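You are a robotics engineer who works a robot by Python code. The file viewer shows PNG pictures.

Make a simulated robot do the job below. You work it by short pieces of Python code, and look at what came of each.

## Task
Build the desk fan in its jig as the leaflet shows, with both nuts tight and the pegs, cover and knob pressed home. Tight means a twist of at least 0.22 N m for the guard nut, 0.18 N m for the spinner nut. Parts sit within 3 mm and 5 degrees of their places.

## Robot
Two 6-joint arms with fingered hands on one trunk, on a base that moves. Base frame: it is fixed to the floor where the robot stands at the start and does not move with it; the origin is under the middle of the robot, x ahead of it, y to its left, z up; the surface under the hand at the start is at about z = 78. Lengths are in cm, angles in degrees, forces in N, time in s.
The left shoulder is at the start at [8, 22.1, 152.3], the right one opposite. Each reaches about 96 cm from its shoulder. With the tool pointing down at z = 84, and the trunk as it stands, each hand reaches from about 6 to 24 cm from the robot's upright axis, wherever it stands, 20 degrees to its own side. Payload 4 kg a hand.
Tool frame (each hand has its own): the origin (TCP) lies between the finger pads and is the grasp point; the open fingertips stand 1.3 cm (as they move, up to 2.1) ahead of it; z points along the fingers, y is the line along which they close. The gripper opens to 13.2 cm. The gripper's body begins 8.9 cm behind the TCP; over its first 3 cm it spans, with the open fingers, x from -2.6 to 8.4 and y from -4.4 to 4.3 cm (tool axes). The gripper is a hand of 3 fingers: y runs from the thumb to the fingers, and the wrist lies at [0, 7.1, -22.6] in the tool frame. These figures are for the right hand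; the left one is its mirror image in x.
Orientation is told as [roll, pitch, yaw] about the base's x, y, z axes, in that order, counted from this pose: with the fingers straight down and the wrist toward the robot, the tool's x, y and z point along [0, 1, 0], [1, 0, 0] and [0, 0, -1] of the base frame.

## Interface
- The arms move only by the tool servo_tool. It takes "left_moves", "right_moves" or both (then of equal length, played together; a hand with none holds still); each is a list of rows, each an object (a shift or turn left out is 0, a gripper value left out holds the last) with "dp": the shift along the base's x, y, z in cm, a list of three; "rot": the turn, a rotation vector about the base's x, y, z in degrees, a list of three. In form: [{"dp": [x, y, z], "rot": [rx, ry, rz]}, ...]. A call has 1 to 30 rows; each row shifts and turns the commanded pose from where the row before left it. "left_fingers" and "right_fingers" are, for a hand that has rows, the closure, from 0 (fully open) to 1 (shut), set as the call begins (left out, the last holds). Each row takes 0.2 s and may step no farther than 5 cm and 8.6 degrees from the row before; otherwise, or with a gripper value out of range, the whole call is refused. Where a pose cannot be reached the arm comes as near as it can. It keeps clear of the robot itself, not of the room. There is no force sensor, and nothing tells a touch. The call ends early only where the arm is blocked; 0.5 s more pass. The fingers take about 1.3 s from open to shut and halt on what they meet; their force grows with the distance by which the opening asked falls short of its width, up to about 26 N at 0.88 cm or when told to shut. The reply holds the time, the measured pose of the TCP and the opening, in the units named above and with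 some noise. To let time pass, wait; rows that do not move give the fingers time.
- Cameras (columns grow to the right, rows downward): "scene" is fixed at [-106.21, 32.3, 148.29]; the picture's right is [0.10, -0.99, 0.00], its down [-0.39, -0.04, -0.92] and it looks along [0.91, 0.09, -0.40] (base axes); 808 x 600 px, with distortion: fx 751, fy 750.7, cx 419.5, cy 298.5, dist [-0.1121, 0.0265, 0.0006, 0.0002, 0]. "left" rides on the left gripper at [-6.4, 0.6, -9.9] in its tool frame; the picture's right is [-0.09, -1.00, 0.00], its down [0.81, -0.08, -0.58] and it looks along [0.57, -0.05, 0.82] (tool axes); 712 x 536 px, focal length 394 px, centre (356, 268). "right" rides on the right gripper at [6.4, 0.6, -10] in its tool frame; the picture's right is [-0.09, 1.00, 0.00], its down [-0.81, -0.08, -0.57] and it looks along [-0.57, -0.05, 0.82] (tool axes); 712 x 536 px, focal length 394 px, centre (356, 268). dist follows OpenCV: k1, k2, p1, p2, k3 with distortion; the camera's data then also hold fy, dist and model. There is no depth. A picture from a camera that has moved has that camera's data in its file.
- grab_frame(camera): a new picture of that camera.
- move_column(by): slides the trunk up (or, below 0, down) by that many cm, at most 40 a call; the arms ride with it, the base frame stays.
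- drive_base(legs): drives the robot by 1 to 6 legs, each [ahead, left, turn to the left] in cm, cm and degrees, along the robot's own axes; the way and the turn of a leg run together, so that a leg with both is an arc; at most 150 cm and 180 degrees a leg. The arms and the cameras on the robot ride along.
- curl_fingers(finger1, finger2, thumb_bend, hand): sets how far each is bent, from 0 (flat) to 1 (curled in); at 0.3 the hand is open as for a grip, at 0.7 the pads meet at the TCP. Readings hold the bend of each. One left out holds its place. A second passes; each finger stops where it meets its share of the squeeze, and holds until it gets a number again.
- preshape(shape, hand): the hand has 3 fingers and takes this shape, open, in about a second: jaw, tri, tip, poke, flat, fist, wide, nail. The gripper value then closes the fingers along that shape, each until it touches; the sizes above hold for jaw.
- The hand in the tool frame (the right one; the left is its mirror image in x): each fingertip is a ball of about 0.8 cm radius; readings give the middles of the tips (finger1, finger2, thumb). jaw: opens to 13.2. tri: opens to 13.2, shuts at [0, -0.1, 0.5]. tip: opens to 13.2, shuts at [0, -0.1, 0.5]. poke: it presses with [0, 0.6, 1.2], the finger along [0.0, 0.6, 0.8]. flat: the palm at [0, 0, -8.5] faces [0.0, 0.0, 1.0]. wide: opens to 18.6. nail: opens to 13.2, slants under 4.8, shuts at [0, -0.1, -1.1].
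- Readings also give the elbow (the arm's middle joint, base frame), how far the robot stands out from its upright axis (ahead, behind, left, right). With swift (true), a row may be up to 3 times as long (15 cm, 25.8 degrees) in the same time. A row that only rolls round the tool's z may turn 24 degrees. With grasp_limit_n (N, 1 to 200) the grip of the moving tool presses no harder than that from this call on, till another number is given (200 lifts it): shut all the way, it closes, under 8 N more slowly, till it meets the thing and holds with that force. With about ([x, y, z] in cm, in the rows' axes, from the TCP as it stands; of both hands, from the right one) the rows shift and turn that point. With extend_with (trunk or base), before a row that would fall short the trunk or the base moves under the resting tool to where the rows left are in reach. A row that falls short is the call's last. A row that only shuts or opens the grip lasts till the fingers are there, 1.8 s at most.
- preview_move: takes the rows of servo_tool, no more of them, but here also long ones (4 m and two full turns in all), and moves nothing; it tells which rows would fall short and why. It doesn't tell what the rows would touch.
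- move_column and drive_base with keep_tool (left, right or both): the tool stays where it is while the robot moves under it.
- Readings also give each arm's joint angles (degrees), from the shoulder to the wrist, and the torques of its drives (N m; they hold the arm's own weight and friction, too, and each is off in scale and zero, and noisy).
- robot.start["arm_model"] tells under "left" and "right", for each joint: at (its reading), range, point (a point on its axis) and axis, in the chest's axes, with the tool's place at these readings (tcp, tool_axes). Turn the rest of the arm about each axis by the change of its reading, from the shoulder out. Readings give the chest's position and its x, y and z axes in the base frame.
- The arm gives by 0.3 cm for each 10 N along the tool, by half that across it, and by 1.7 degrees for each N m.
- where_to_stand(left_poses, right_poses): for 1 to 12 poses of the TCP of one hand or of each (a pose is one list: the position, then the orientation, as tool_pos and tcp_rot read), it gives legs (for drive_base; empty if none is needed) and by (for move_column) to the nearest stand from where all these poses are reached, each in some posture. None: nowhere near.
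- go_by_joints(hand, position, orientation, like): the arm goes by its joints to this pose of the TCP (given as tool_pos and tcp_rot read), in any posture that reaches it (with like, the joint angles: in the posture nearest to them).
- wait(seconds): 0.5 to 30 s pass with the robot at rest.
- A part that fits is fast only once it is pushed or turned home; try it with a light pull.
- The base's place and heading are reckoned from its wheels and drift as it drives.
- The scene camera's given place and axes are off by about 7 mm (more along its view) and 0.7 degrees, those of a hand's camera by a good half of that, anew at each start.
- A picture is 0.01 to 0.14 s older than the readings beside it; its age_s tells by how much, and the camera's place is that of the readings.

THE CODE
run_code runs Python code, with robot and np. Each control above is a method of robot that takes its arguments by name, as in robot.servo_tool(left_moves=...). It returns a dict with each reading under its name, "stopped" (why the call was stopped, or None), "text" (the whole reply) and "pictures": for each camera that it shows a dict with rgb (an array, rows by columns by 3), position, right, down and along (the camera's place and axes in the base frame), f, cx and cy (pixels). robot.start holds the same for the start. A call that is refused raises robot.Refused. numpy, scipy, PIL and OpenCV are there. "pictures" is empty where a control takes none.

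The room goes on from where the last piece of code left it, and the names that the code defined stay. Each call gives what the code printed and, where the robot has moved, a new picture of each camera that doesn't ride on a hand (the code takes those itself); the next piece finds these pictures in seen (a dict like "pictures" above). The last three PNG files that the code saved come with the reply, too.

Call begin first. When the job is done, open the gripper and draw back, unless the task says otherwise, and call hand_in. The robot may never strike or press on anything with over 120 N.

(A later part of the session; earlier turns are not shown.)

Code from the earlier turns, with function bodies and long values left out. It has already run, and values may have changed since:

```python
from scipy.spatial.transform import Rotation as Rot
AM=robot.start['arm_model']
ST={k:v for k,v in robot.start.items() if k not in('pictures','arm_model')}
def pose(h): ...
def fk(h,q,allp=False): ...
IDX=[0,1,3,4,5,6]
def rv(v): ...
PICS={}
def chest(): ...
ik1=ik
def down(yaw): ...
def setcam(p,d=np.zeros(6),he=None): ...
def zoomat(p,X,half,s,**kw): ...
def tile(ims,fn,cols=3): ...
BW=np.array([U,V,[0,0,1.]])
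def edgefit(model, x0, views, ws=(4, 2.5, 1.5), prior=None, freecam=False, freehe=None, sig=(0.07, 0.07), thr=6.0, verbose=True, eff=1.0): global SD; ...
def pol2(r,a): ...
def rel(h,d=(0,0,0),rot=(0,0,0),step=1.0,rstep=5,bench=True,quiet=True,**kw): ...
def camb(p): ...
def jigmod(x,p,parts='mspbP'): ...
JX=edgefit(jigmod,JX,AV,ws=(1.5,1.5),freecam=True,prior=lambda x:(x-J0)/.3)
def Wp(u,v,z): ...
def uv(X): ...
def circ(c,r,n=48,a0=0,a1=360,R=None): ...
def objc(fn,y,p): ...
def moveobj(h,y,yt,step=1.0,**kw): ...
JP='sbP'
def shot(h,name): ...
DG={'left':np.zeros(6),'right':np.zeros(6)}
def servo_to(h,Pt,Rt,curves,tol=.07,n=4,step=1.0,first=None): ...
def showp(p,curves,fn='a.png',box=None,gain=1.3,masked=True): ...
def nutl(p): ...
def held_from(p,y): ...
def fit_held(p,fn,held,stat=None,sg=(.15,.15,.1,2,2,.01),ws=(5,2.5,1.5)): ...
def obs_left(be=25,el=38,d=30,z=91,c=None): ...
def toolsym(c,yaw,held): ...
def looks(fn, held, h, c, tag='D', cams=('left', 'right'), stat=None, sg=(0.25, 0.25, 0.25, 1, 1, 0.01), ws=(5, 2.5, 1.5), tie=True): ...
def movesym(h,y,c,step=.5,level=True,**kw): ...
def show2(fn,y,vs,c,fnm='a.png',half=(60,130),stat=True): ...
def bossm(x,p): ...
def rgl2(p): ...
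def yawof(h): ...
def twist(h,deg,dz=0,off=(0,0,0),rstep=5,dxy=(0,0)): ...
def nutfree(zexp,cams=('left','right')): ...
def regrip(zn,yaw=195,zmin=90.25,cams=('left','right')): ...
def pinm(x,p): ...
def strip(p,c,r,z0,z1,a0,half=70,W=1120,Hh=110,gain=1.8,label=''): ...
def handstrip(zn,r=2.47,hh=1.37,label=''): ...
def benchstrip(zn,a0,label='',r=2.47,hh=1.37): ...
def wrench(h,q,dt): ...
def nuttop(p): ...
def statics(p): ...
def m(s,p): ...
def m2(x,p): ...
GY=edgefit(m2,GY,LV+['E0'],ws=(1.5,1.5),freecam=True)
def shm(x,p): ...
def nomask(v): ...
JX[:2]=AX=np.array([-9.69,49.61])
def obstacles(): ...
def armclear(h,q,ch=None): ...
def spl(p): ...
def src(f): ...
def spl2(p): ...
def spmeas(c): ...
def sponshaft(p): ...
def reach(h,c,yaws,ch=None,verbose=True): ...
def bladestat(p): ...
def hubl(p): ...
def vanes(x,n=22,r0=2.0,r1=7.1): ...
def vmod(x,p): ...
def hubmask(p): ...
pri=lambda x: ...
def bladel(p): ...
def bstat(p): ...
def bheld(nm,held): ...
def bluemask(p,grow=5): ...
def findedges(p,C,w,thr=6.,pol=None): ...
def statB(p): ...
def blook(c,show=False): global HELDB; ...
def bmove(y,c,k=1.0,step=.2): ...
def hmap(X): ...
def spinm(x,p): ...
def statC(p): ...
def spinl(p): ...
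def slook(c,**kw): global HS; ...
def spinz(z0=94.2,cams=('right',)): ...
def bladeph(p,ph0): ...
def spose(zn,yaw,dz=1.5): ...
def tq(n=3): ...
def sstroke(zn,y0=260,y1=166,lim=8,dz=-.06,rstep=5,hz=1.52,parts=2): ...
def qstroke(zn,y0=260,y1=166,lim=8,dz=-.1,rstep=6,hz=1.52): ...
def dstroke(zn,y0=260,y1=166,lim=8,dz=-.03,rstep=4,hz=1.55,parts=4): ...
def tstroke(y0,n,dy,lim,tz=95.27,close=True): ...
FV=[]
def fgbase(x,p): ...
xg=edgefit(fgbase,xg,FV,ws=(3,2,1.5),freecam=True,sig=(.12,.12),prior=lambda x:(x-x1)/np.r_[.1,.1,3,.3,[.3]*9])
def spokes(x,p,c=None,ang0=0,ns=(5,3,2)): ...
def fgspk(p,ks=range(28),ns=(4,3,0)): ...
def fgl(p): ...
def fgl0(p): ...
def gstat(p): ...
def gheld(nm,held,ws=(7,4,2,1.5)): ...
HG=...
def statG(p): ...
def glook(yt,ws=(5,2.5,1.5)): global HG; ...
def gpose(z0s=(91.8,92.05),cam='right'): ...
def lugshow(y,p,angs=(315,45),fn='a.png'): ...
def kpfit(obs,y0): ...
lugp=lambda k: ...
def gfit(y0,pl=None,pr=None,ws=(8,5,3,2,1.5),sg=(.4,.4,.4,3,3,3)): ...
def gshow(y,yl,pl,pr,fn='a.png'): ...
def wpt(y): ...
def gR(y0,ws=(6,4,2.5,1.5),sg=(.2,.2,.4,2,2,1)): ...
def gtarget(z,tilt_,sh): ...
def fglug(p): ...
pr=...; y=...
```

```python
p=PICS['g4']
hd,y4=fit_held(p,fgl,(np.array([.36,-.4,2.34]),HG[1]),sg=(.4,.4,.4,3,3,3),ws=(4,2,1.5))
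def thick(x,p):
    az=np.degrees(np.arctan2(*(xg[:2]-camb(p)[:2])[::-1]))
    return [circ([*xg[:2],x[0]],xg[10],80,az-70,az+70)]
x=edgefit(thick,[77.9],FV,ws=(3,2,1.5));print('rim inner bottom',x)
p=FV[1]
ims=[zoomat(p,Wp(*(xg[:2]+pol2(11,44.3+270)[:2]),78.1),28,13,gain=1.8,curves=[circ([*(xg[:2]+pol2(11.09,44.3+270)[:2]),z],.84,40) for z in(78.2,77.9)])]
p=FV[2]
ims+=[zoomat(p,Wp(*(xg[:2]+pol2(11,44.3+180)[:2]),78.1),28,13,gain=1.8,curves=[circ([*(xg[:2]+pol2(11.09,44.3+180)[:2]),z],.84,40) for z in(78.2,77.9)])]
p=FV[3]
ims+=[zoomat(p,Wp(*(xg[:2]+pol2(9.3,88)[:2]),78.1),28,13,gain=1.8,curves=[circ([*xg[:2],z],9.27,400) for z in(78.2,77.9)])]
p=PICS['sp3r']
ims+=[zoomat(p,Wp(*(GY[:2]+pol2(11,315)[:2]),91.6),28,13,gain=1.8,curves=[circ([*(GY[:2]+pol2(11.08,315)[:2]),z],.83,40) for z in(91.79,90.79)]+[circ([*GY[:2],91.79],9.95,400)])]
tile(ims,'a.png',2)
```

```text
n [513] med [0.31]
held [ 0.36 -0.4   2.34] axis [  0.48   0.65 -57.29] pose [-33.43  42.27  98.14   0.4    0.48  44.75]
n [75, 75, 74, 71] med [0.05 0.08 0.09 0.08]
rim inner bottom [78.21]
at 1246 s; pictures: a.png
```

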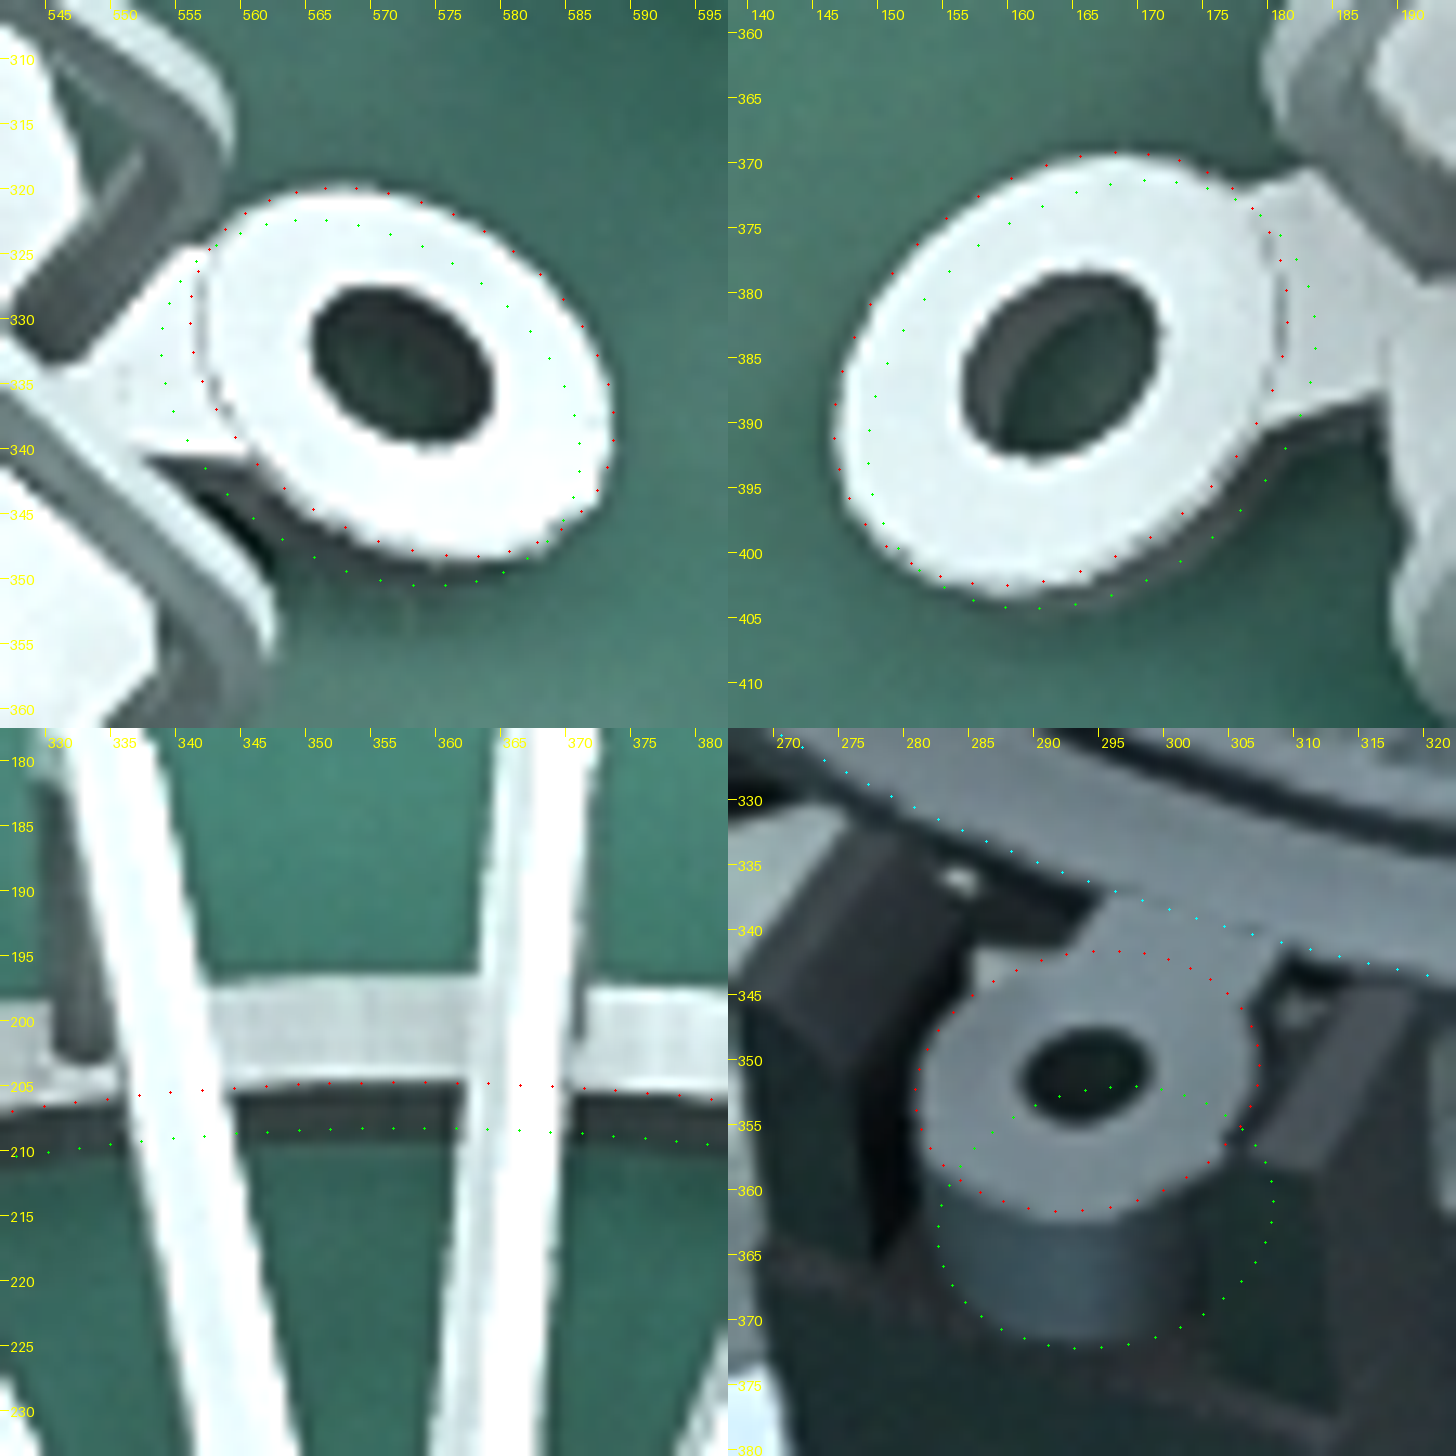

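```python
def spheres(h,q,tips,ch=None):
    c,A=ch or chest();_,_,pts=fk(h,np.array(q,float),True);pts=[A@p_+c for p_ in pts];P,R=fk(h,np.array(q,float));P=A@P+c;R=A@R
    s=1 if h=='right' else -1;S=[]
    def cap(a,b,r,n=6): S.extend([(*x,r) for x in np.linspace(a,b,n)])
    T=lambda x:P+R@np.array(x,float)
    for i,tp in enumerate(tips):
        sg=1 if i<2 else -1;w=abs(tp[1]);ky=min(3.9+.52*w,w+3.4) if w<7.5 else w-1.5
        cap(T(tp),T([tp[0],sg*ky,-3.3]),1.1,4);cap(T([tp[0],sg*ky,-3.3]),T([tp[0],sg*3,-8.5]),1.3,4)
    cap(T([0,0,-11.5]),T([0,1,-12.5]),4.6,2);cap(T([s*4,.6,-11]),T([s*6.6,.6,-10.8]),2.2,2)
    cap(T([0,2,-14]),pts[5],5.0,4);cap(pts[5],pts[4],5.2,4);cap(pts[4],pts[3],5.5,8);cap(pts[3],pts[2],6.2,5)
    return np.array(S)
def armgap(SL,SR): return (np.linalg.norm(SL[:,None,:3]-SR[None,:,:3],axis=2)-SL[:,None,3]-SR[None,:,3]).min()
SL=spheres('left',ST['left_joint angles'],ST['left_fingertips'])
CL=[[1.2,.8,.5],[-1.2,.8,.5],[0,-.9,.4]]
print(uv(pose('left')[0]),yawof('left'))
res=[]
for a in(15,30,45,60):
  for t in(25,35,45):
    for yaw in range(30,240,15):
        R=Rot.from_rotvec(pol2(t,a+90)@BW,degrees=True).as_matrix()@down(yaw)
        Q=Wp(*(AX+pol2(5.2,a)[:2]),97.9)
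        q,e=ik1('right',Q,R,[-30,0,0,100,-20,-70,-100])
        if e<.03:
            rg=np.array(AM['right']['range']);mg=np.minimum(q-rg[:,0],rg[:,1]-q)[IDX].min()
            res.append((armgap(SL,spheres('right',q,CL)),a,t,yaw,mg,np.round(q)))
res.sort(key=lambda r:-min(r[0],r[4]/4))
for r in res[:14]: print(r)
```

```text
[-8.43 47.71 93.5 ] 235.8457361631783
(np.float64(1.2359730563455953), 60, 45, 90, np.float64(8.375544233929347), array([ -23.,   44.,    0.,   23.,   -5., -107.,  -80.]))
(np.float64(1.2590232056395978), 60, 35, 60, np.float64(2.330510368294128), array([ -24.,   49.,    0.,   12.,   -1., -113.,  -49.]))
(np.float64(0.539450629873043), 45, 45, 90, np.float64(2.804733055629569), array([ -19.,   27.,    0.,   54.,    0., -112.,  -81.]))
(np.float64(0.39030512382662397), 30, 45, 180, np.float64(10.174217614369837), array([ -11.,    2.,    0.,   87.,   32.,  -64., -162.]))
(np.float64(0.34239314867216986), 60, 45, 195, np.float64(0.22446966719510897), array([ -16.,   19.,    0.,   68.,   29.,  -77., -172.]))
(np.float64(0.05510469199512258), 45, 45, 105, np.float64(8.841298904705226), array([ -19.,   24.,    0.,   62.,   -0., -106.,  -93.]))
(np.float64(2.4081030684448175), 45, 45, 45, np.float64(1.4210854715202004e-14), array([ -17.,   47.,    0.,   12.,   12., -115.,  -45.]))
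(np.float64(-0.01049982818512718), 45, 45, 180, np.float64(13.495442449481686), array([ -14.,   11.,    0.,   78.,   26.,  -73., -159.]))
(np.float64(-0.09666435801233786), 60, 45, 180, np.float64(15.802272561180473), array([ -18.,   19.,    0.,   68.,   19.,  -80., -156.]))
(np.float64(-0.10364614614341328), 60, 45, 165, np.float64(30.177283598212256), array([ -19.,   21.,    0.,   66.,   11.,  -84., -142.]))
(np.float64(-0.17076391329539597), 30, 45, 90, np.float64(5.883876751574277), array([ -17.,   16.,    0.,   72.,    4., -109.,  -80.]))
(np.float64(-0.2632728147759882), 15, 45, 180, np.float64(5.75432114450831), array([ -10.,   -6.,    0.,   95.,   36.,  -53., -166.]))
(np.float64(-0.27816857962985275), 30, 35, 180, np.float64(15.127385261434398), array([ -16.,    1.,    0.,   93.,   20.,  -63., -157.]))
(np.float64(-0.33907532545907704), 45, 45, 150, np.float64(30.24706548611144), array([ -17.,   14.,    0.,   76.,   10.,  -85., -129.]))
at 1246 s; pictures: none, as the robot has not moved
```

```python
def gapinfo(SL,SR):
    D=np.linalg.norm(SL[:,None,:3]-SR[None,:,:3],axis=2)-SL[:,None,3]-SR[None,:,3];i,j=np.unravel_index(D.argmin(),D.shape);return round(D.min(),1),i,j
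def search(Q,alist,tlist):
    res=[]
    for a in alist:
      for t in tlist:
        for yaw in range(30,240,15):
            R=Rot.from_rotvec(pol2(t,a+90)@BW,degrees=True).as_matrix()@down(yaw)
            q,e=ik1('right',Q,R,[-30,0,0,100,-20,-70,-100])
            if e<.03:
                rg=np.array(AM['right']['range']);mg=np.minimum(q-rg[:,0],rg[:,1]-q)[IDX].min()
                res.append((gapinfo(SL,spheres('right',q,CL)),a,t,yaw,round(mg),np.round(q)))
    res.sort(key=lambda r:-min(r[0][0],r[4]/3))
    for r in res[:8]: print(r)
print('lug45');search(Wp(*(AX+pol2(11.2,45)[:2]),93.6),(0,30,60),(0,15,30))
print('spokes');search(Wp(*(AX+pol2(5.8,40)[:2]),97.8),(10,25,40,55),(40,50,60))
```

```text
lug45
((np.float64(6.5), np.int64(28), np.int64(24)), 0, 30, 225, 49, array([  -5.,    1.,    0.,   79., -115.,   54.,  -60.]))
((np.float64(3.1), np.int64(32), np.int64(32)), 0, 30, 165, 30, array([ -14.,   -1.,    0.,   87.,    6.,  -45., -142.]))
((np.float64(2.9), np.int64(32), np.int64(33)), 30, 30, 165, 27, array([ -14.,    8.,    0.,   79.,    7.,  -61., -145.]))
((np.float64(4.2), np.int64(32), np.int64(33)), 30, 30, 180, 7, array([ -12.,    7.,    0.,   79.,   19.,  -57., -165.]))
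((np.float64(2.2), np.int64(32), np.int64(34)), 60, 30, 180, 11, array([ -15.,   16.,    0.,   69.,    9.,  -68., -161.]))
((np.float64(2.1), np.int64(32), np.int64(34)), 0, 30, 60, 10, array([ -15.,   16.,    0.,   69.,   -0., -105.,  -49.]))
((np.float64(2.0), np.int64(32), np.int64(32)), 0, 30, 150, 50, array([ -16.,    1.,    0.,   87.,   -4.,  -53., -122.]))
((np.float64(2.0), np.int64(32), np.int64(33)), 30, 30, 150, 44, array([ -16.,   10.,    0.,   78.,   -1.,  -68., -128.]))
spokes
((np.float64(2.5), np.int64(13), np.int64(12)), 10, 60, 225, 48, array([ -0.,   2.,   0.,  69., -86.,  67., -64.]))
((np.float64(2.4), np.int64(24), np.int64(1)), 40, 60, 75, 7, array([ -13.,   39.,    0.,   26.,   12., -108.,  -80.]))
((np.float64(2.3), np.int64(13), np.int64(12)), 10, 50, 225, 53, array([ -3.,  -0.,   0.,  78., -98.,  62., -57.]))
((np.float64(2.3), np.int64(24), np.int64(1)), 10, 60, 60, 7, array([  -8.,   14.,    0.,   68.,   25., -108.,  -62.]))
((np.float64(2.1), np.int64(24), np.int64(2)), 40, 60, 90, 8, array([ -13.,   31.,    0.,   41.,   11., -107.,  -90.]))
((np.float64(2.2), np.int64(24), np.int64(1)), 25, 60, 75, 6, array([ -10.,   22.,    0.,   56.,   19., -109.,  -76.]))
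((np.float64(1.9), np.int64(24), np.int64(10)), 40, 60, 180, 6, array([  -7.,   14.,    0.,   67.,   43.,  -74., -166.]))
((np.float64(1.8), np.int64(24), np.int64(4)), 10, 60, 75, 14, array([  -9.,   11.,    0.,   73.,   22., -101.,  -73.]))
at 1246 s; pictures: none, as the robot has not moved
```

```python
P0=uv(pose('left')[0]);print(P0)
for i in range(3):
    rel('left',np.r_[pol2(.2,153)[:2],-.07],step=.07)
    y,pr=gR(y)
    pl=shot('left','Gl3');pl['d']=DG['left'].copy();setcam(pl,pl['d']);pl['mask'][:]=True;pl['mask'][:300,:100]=False;pl['mask'][:380,635:]=False
    y0=y.copy();yl=edgefit(lambda y,p:objc(fgl,y,p),y0,[pl],ws=(8,4,2,1.5),prior=lambda y:(y-y0)/(.4,.4,.4,2,2,2),verbose=False)
    hd=held_from(pl,yl);tl=hd[1].T@(np.array(ST['left_fingertips'][2])-hd[0])
    print('   hand',uv(pose('left')[0])-P0,'held',hd[0],'thumb in guard r %.2f z %.2f'%(np.hypot(*tl[:2]),tl[2]),ST['left_fingertips'][2],ST['left_joint torques'])
    if (rv(y[3:])@pol2(11.08,270)+y[:3])[2]>92.25: break
lugshow(y,pr);showp(pl,objc(fgl,yl,pl),'b.png');
```

```text
[-8.43 47.71 93.5 ]
guard [-9.63 49.61 92.05  0.05  0.03 45.44] off [0.04 0.03] lugz [92.05 92.06 92.05 92.04] [243, 243, 242, 242, 242, 242, 160, 122]
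   hand [-0.24  0.19 -0.13] held [ 0.83 -1.85  1.32] thumb in guard r 7.45 z 1.41 [-0.01, -9.12, -0.66] [-0.07, 8.34, 0.37, 6.54, -0.37, 0.02, 0.05]
guard [-9.67 49.63 92.05  0.02  0.04 45.19] off [-0.    0.06] lugz [92.04 92.05 92.05 92.04] [240, 240, 153, 240, 240, 240, 155, 242]
   hand [-0.47  0.26 -0.21] held [ 0.81 -1.75  1.23] thumb in guard r 7.38 z 1.27 [0.04, -8.97, -0.6] [0.67, 7.94, 0.31, 6.36, -0.62, 0.01, 0.03]
guard [-9.67 49.64 92.01 -0.06 -0.03 45.2 ] off [-0.    0.06] lugz [92.01 91.99 92.   92.02] [236, 205, 235, 237, 237, 237, 222, 106]
   hand [-0.49  0.3  -0.21] held [ 0.81 -1.61  1.15] thumb in guard r 7.50 z 1.23 [0.04, -8.97, -0.6] [1.91, 8.72, 0.4, 6.69, -1.36, 0.41, 0.08]
at 1253 s; pictures: scene, a.png, b.png
```

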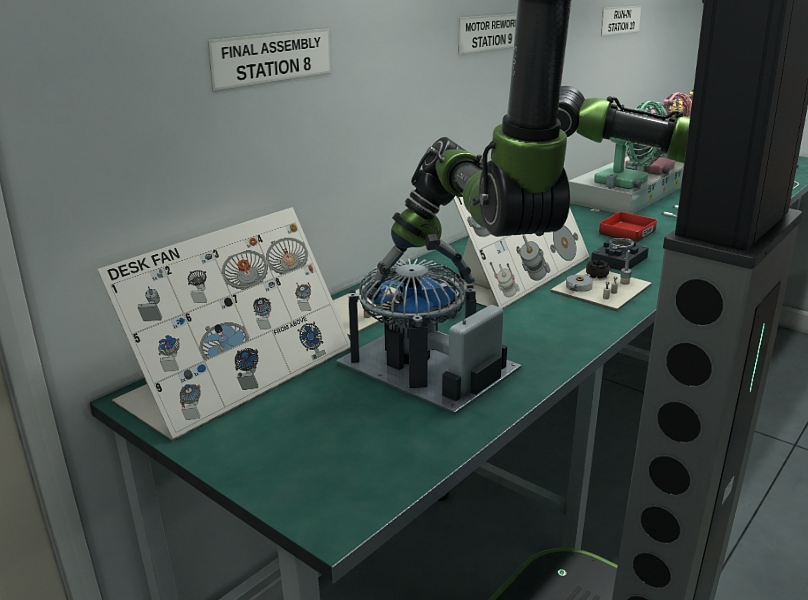

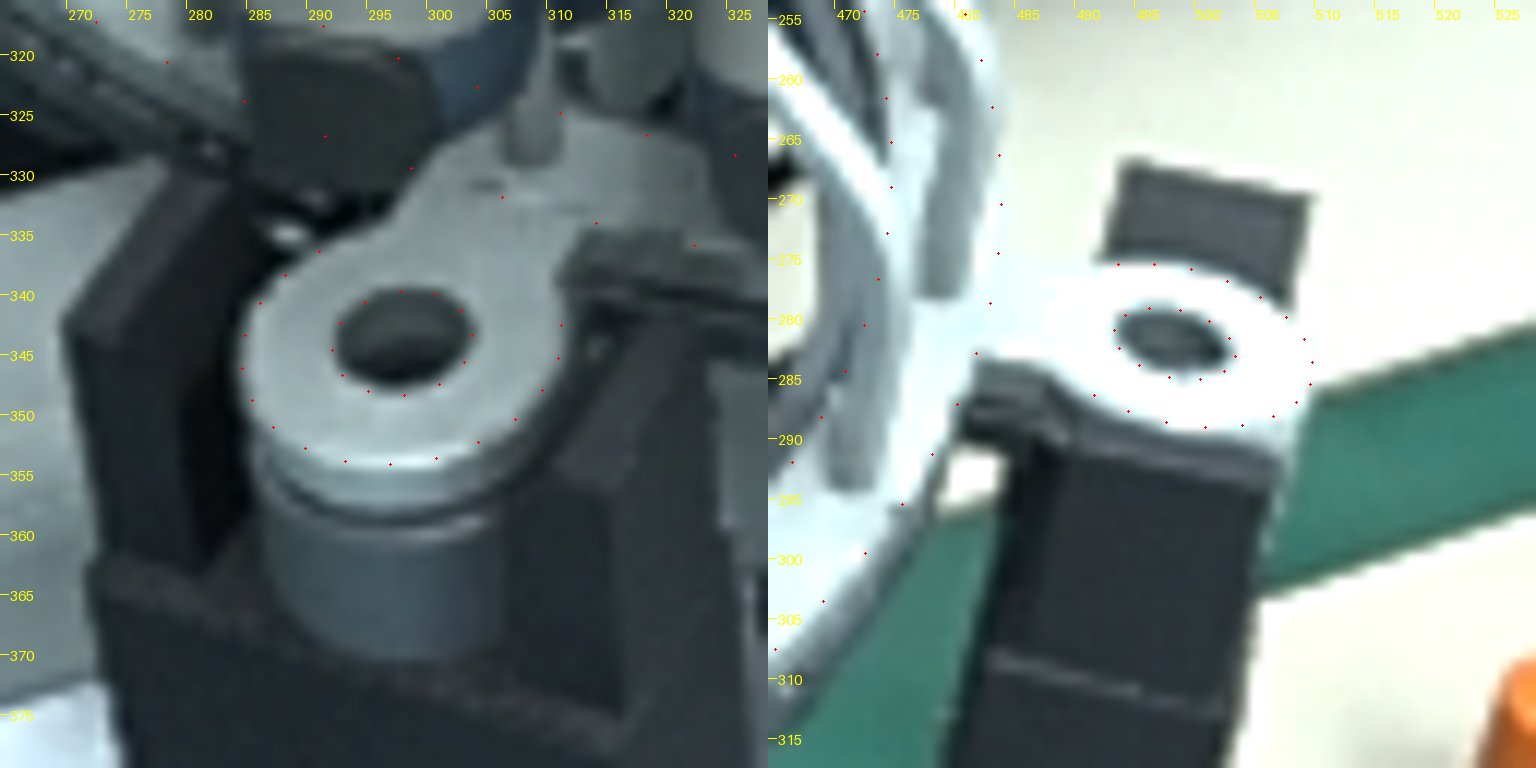

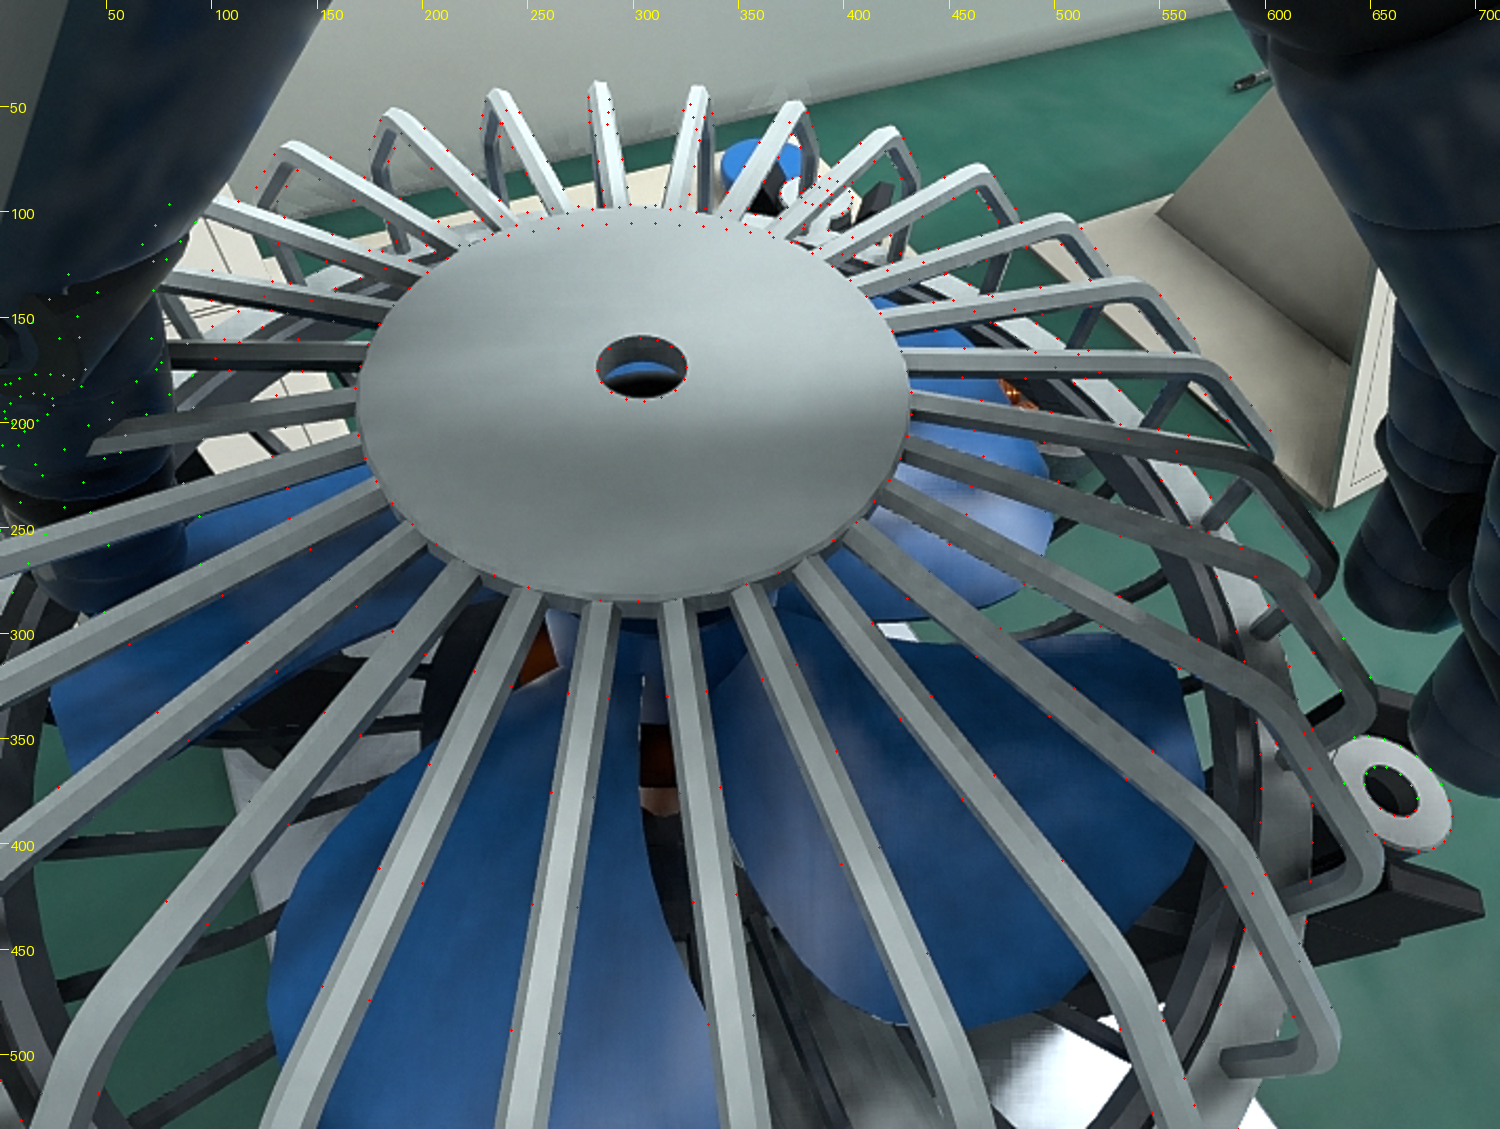

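```python
def thumbstep(d):
    global y,pr,pl,yl
    rel('left',d,step=.07)
    y,pr=gR(y)
    pl=shot('left','Gl3');pl['d']=DG['left'].copy();setcam(pl,pl['d']);pl['mask'][:]=True;pl['mask'][:300,:100]=False;pl['mask'][:380,635:]=False
    y0=y.copy();yl=edgefit(lambda y,p:objc(fgl,y,p),y0,[pl],ws=(8,4,2,1.5),prior=lambda y:(y-y0)/(.4,.4,.4,2,2,2),verbose=False)
    hd=held_from(pl,yl);T=[hd[1].T@(np.array(t)-hd[0]) for t in ST['left_fingertips']]
    print('   hand',uv(pose('left')[0])-P0,'tips in guard r,z,gap',[(round(np.hypot(*t[:2]),2),round(t[2],2),round(np.degrees(np.arctan2(t[1],t[0]))%360/(360/28),2)) for t in np.array(T).tolist()],ST['left_fingertips'][2],ST['left_joint torques'])
    return max((rv(y[3:])@pol2(11.08,90*k)+y[:3])[2] for k in range(4))
for i in range(3):
    zmax=thumbstep(np.r_[pol2(.2,156)[:2],-.01])
    if zmax>92.22 or abs(ST['left_joint torques'][0])>6: break
lugshow(y,pr);showp(pl,objc(fgl,yl,pl),'b.png');
```

```text
guard [-9.49 49.52 91.86 -0.85  0.55 46.03] off [ 0.18 -0.06] lugz [91.7  91.75 92.01 91.96] [74, 89, 95, 90, 90, 76, 93, 88]
   hand [-0.74  0.44 -0.35] tips in guard r,z,gap [(np.float64(10.13), 2.11, np.float64(20.8)), (np.float64(10.05), 2.3, np.float64(21.85)), (np.float64(7.61), 1.09, np.float64(8.28))] [0.04, -8.75, -0.53] [0.65, 7.4, 0.36, 6.4, -0.34, 0.12, 0.18]
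guard [-9.39 49.5  91.94 -0.66  0.37 45.96] off [ 0.28 -0.08] lugz [91.83 91.86 92.06 92.03] [99, 81, 93, 97, 96, 97, 76, 90]
   hand [-0.78  0.41 -0.4 ] tips in guard r,z,gap [(np.float64(9.97), 2.05, np.float64(20.82)), (np.float64(9.9), 2.16, np.float64(21.92)), (np.float64(7.9), 0.86, np.float64(8.23))] [-0.03, -8.85, -0.53] [1.63, 8.08, 0.54, 6.26, -1.11, 0.03, 0.12]
guard [-9.37 49.44 92.17 -3.6  -0.3  46.76] off [ 0.3  -0.14] lugz [91.95 91.53 92.39 92.82] [97, 84, 93, 96, 93, 88, 92, 98]
   hand [-0.94  0.56 -0.28] tips in guard r,z,gap [(np.float64(10.08), 1.51, np.float64(20.79)), (np.float64(10.03), 1.51, np.float64(21.86)), (np.float64(7.77), 1.11, np.float64(8.14))] [-0.04, -8.67, -0.41] [3.02, 7.75, 0.5, 6.04, -1.89, -0.01, 0.08]
at 1259 s; pictures: scene, a.png, b.png
```

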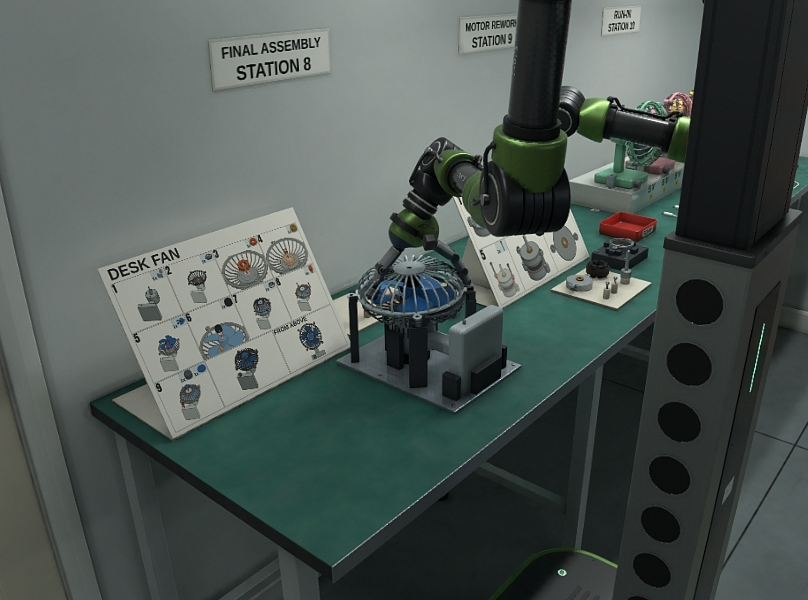

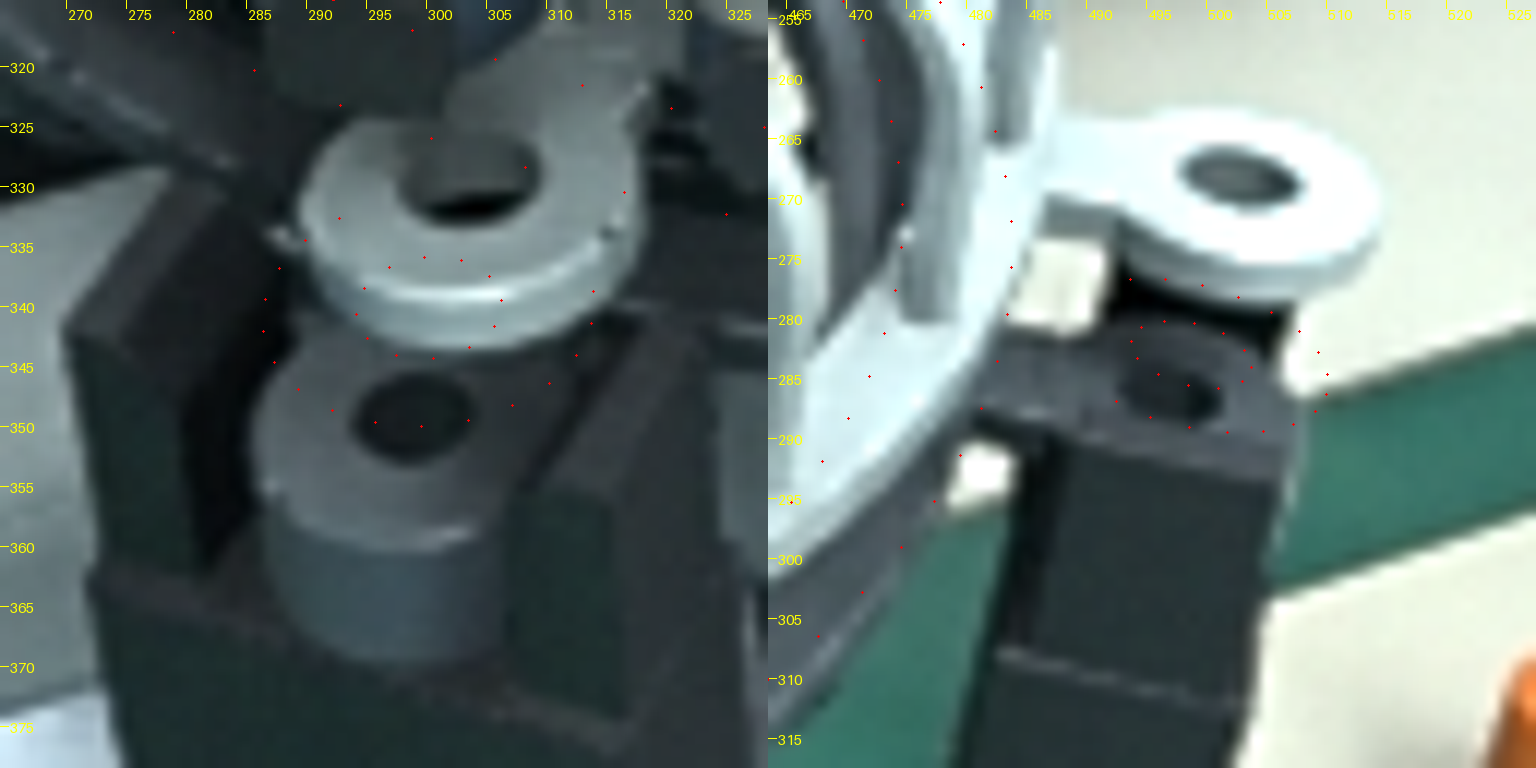

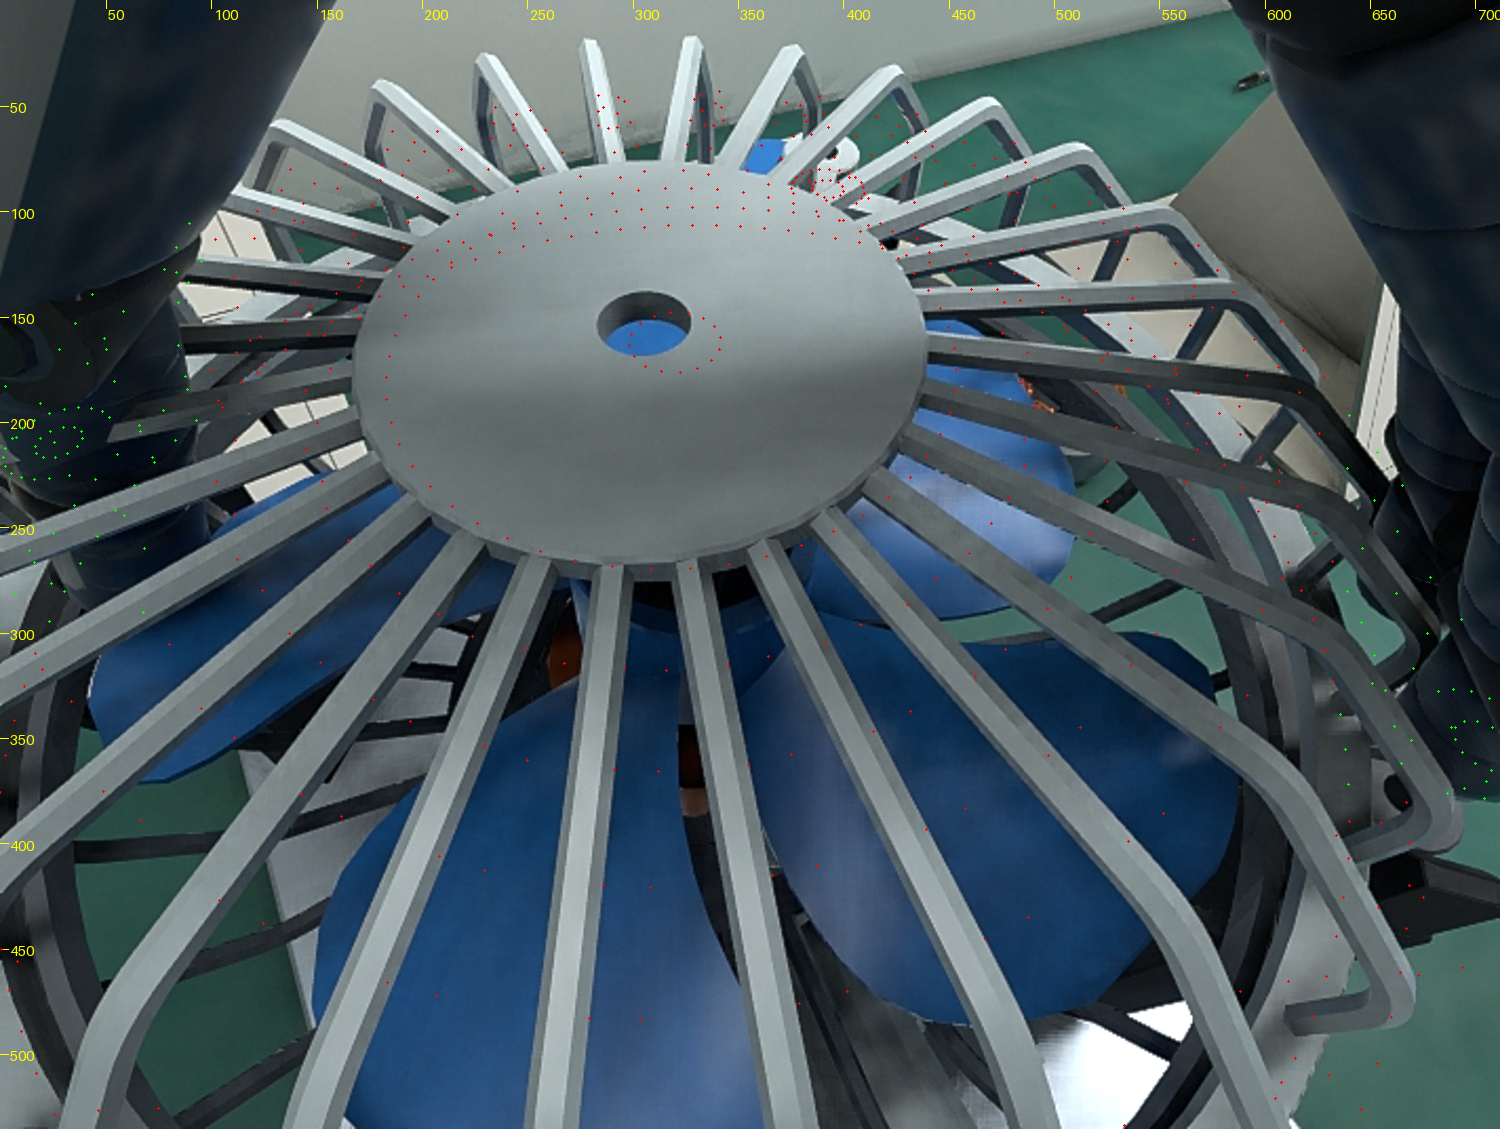

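```python
rel('left',np.r_[pol2(.45,335)[:2],.05],step=.08)
print(ST['left_joint torques'])
rel('left',np.r_[pol2(.35,335)[:2],.03],step=.08)
print(ST['left_joint torques'],uv(pose('left')[0])-P0)
y,pr=gR(gtarget(92.1,-.3,0))
lugshow(y,pr);showp(pr,objc(fglug,y,pr)+jigmod(JX,pr,JP),'b.png',box=(180,150,580,480));print(pr['d'],JP)
```

```text
[-0.08, 7.5, 0.21, 6.8, -0.68, -0.27, 0.03]
[-0.57, 9.06, 0.57, 6.43, -0.33, -0.01, 0.1] [-0.44  0.32 -0.17]
guard [-9.34 49.4  92.58 -0.54 -0.31 45.73] off [ 0.33 -0.18] lugz [92.59 92.46 92.57 92.7 ] [104, 121, 87, 88, 107, 98, 89, 109]
[-0.04 -0.07  0.05  0.09 -0.07 -0.05] sbP
at 1262 s; pictures: scene, a.png, b.png
```

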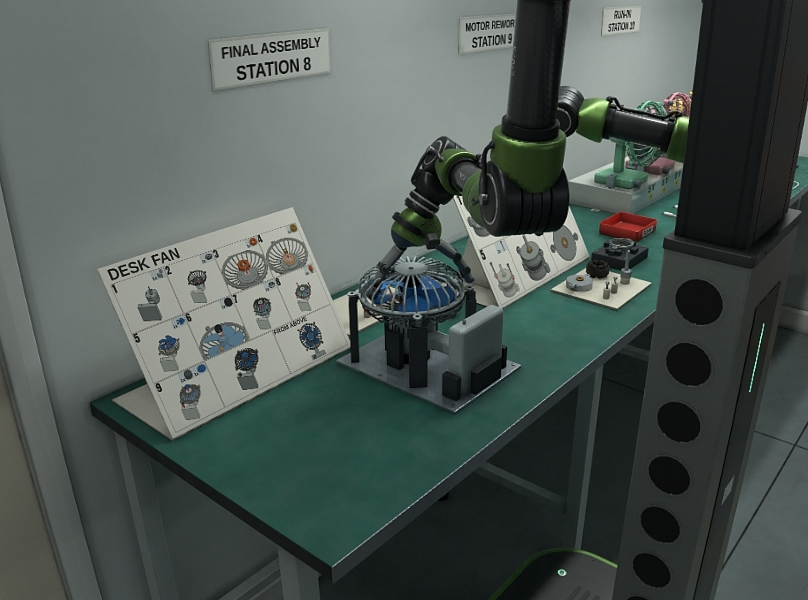

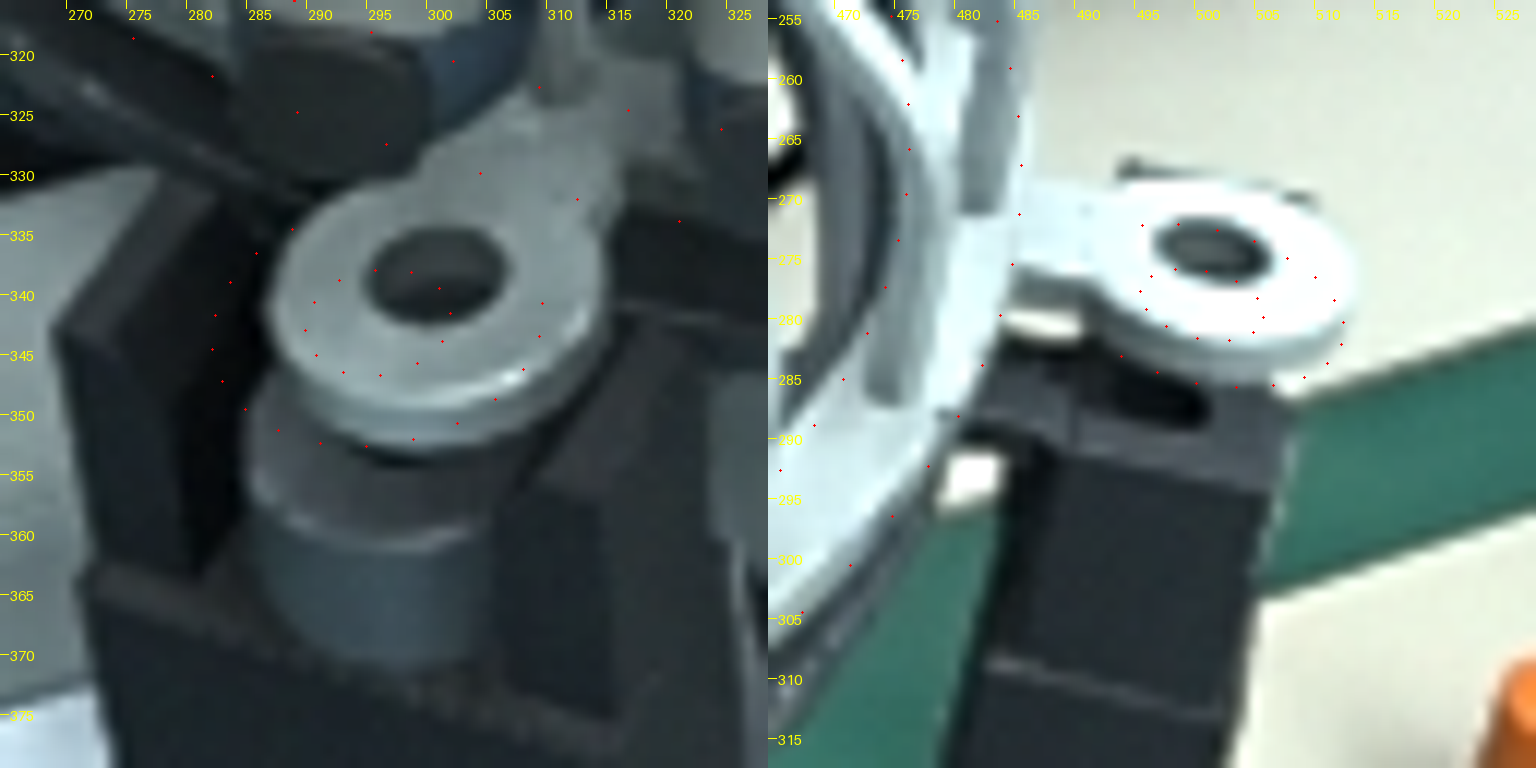

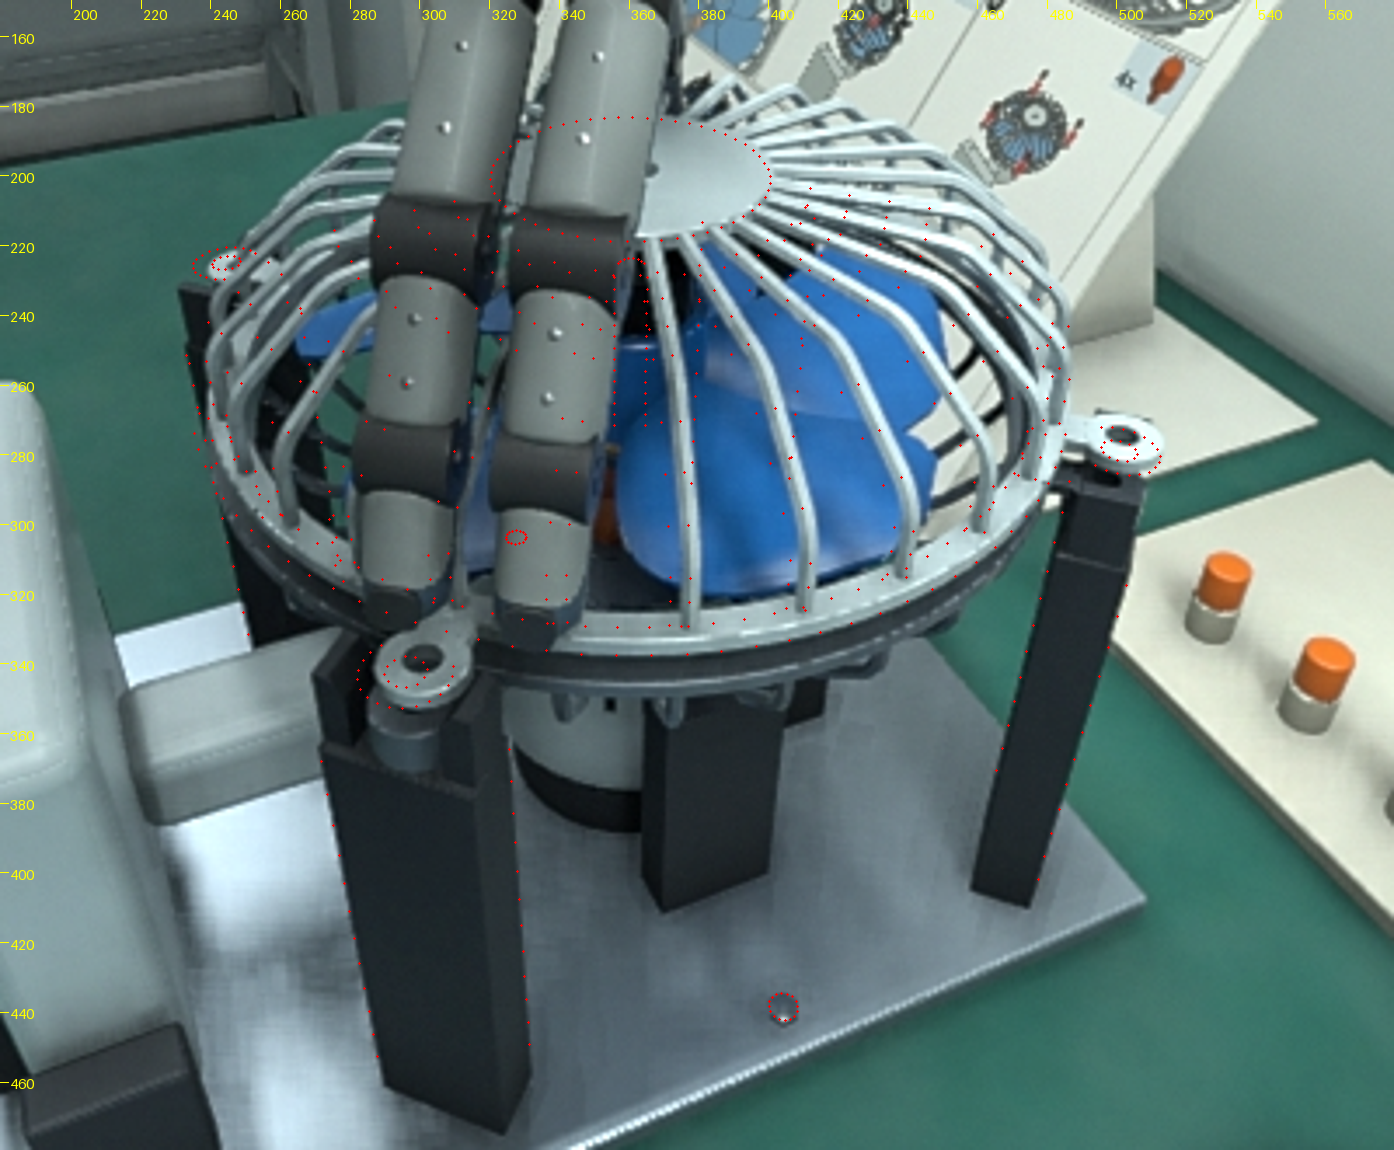

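```python
y=kpfit([(pr,lugp(3),(300.7,338.3)),(pr,lugp(0),(501.5,274.2)),(pr,lugp(2),(244,225)),(pr,[0,0,4.76],(361.5,198))],np.r_[AX,92.5,0,0,45.]);print(y)
y,yl,pl,pr=gfit(y,None,pr)
hd=held_from(pl,yl);T=[hd[1].T@(np.array(t)-hd[0]) for t in ST['left_fingertips']]
print([(round(float(np.hypot(*t[:2])),2),round(t[2],2),round(float(np.degrees(np.arctan2(t[1],t[0]))%360/(360/28)),2)) for t in np.array(T).tolist()])
gshow(y,yl,pl,pr);lugshow(y,pr,fn='b.png')
```

```text
kp res [ 0.1  0.1 -0.1  0.3  0.1  0.2 -0.1 -0.6]
[-9.46 49.53 92.64 -1.38 -0.94 47.01]
left [-9.69 49.83 92.32  0.03 -1.4  46.09] 
right [-9.68 49.79 92.43 -0.02 -1.06 45.8 ] off [-0.01  0.21] lugz [92.61 92.35 92.25 92.51]
   held [ 0.92 -1.77  0.78] [-2.15  3.95] tips [[-1.24, 8.99, -0.51], [1.15, 8.97, -0.54], [-0.02, -8.99, -0.63]]
[(10.85, 2.11, 20.9), (10.63, 2.05, 21.89), (7.36, 0.94, 8.31)]
at 1262 s; pictures: scene, a.png, b.png
```

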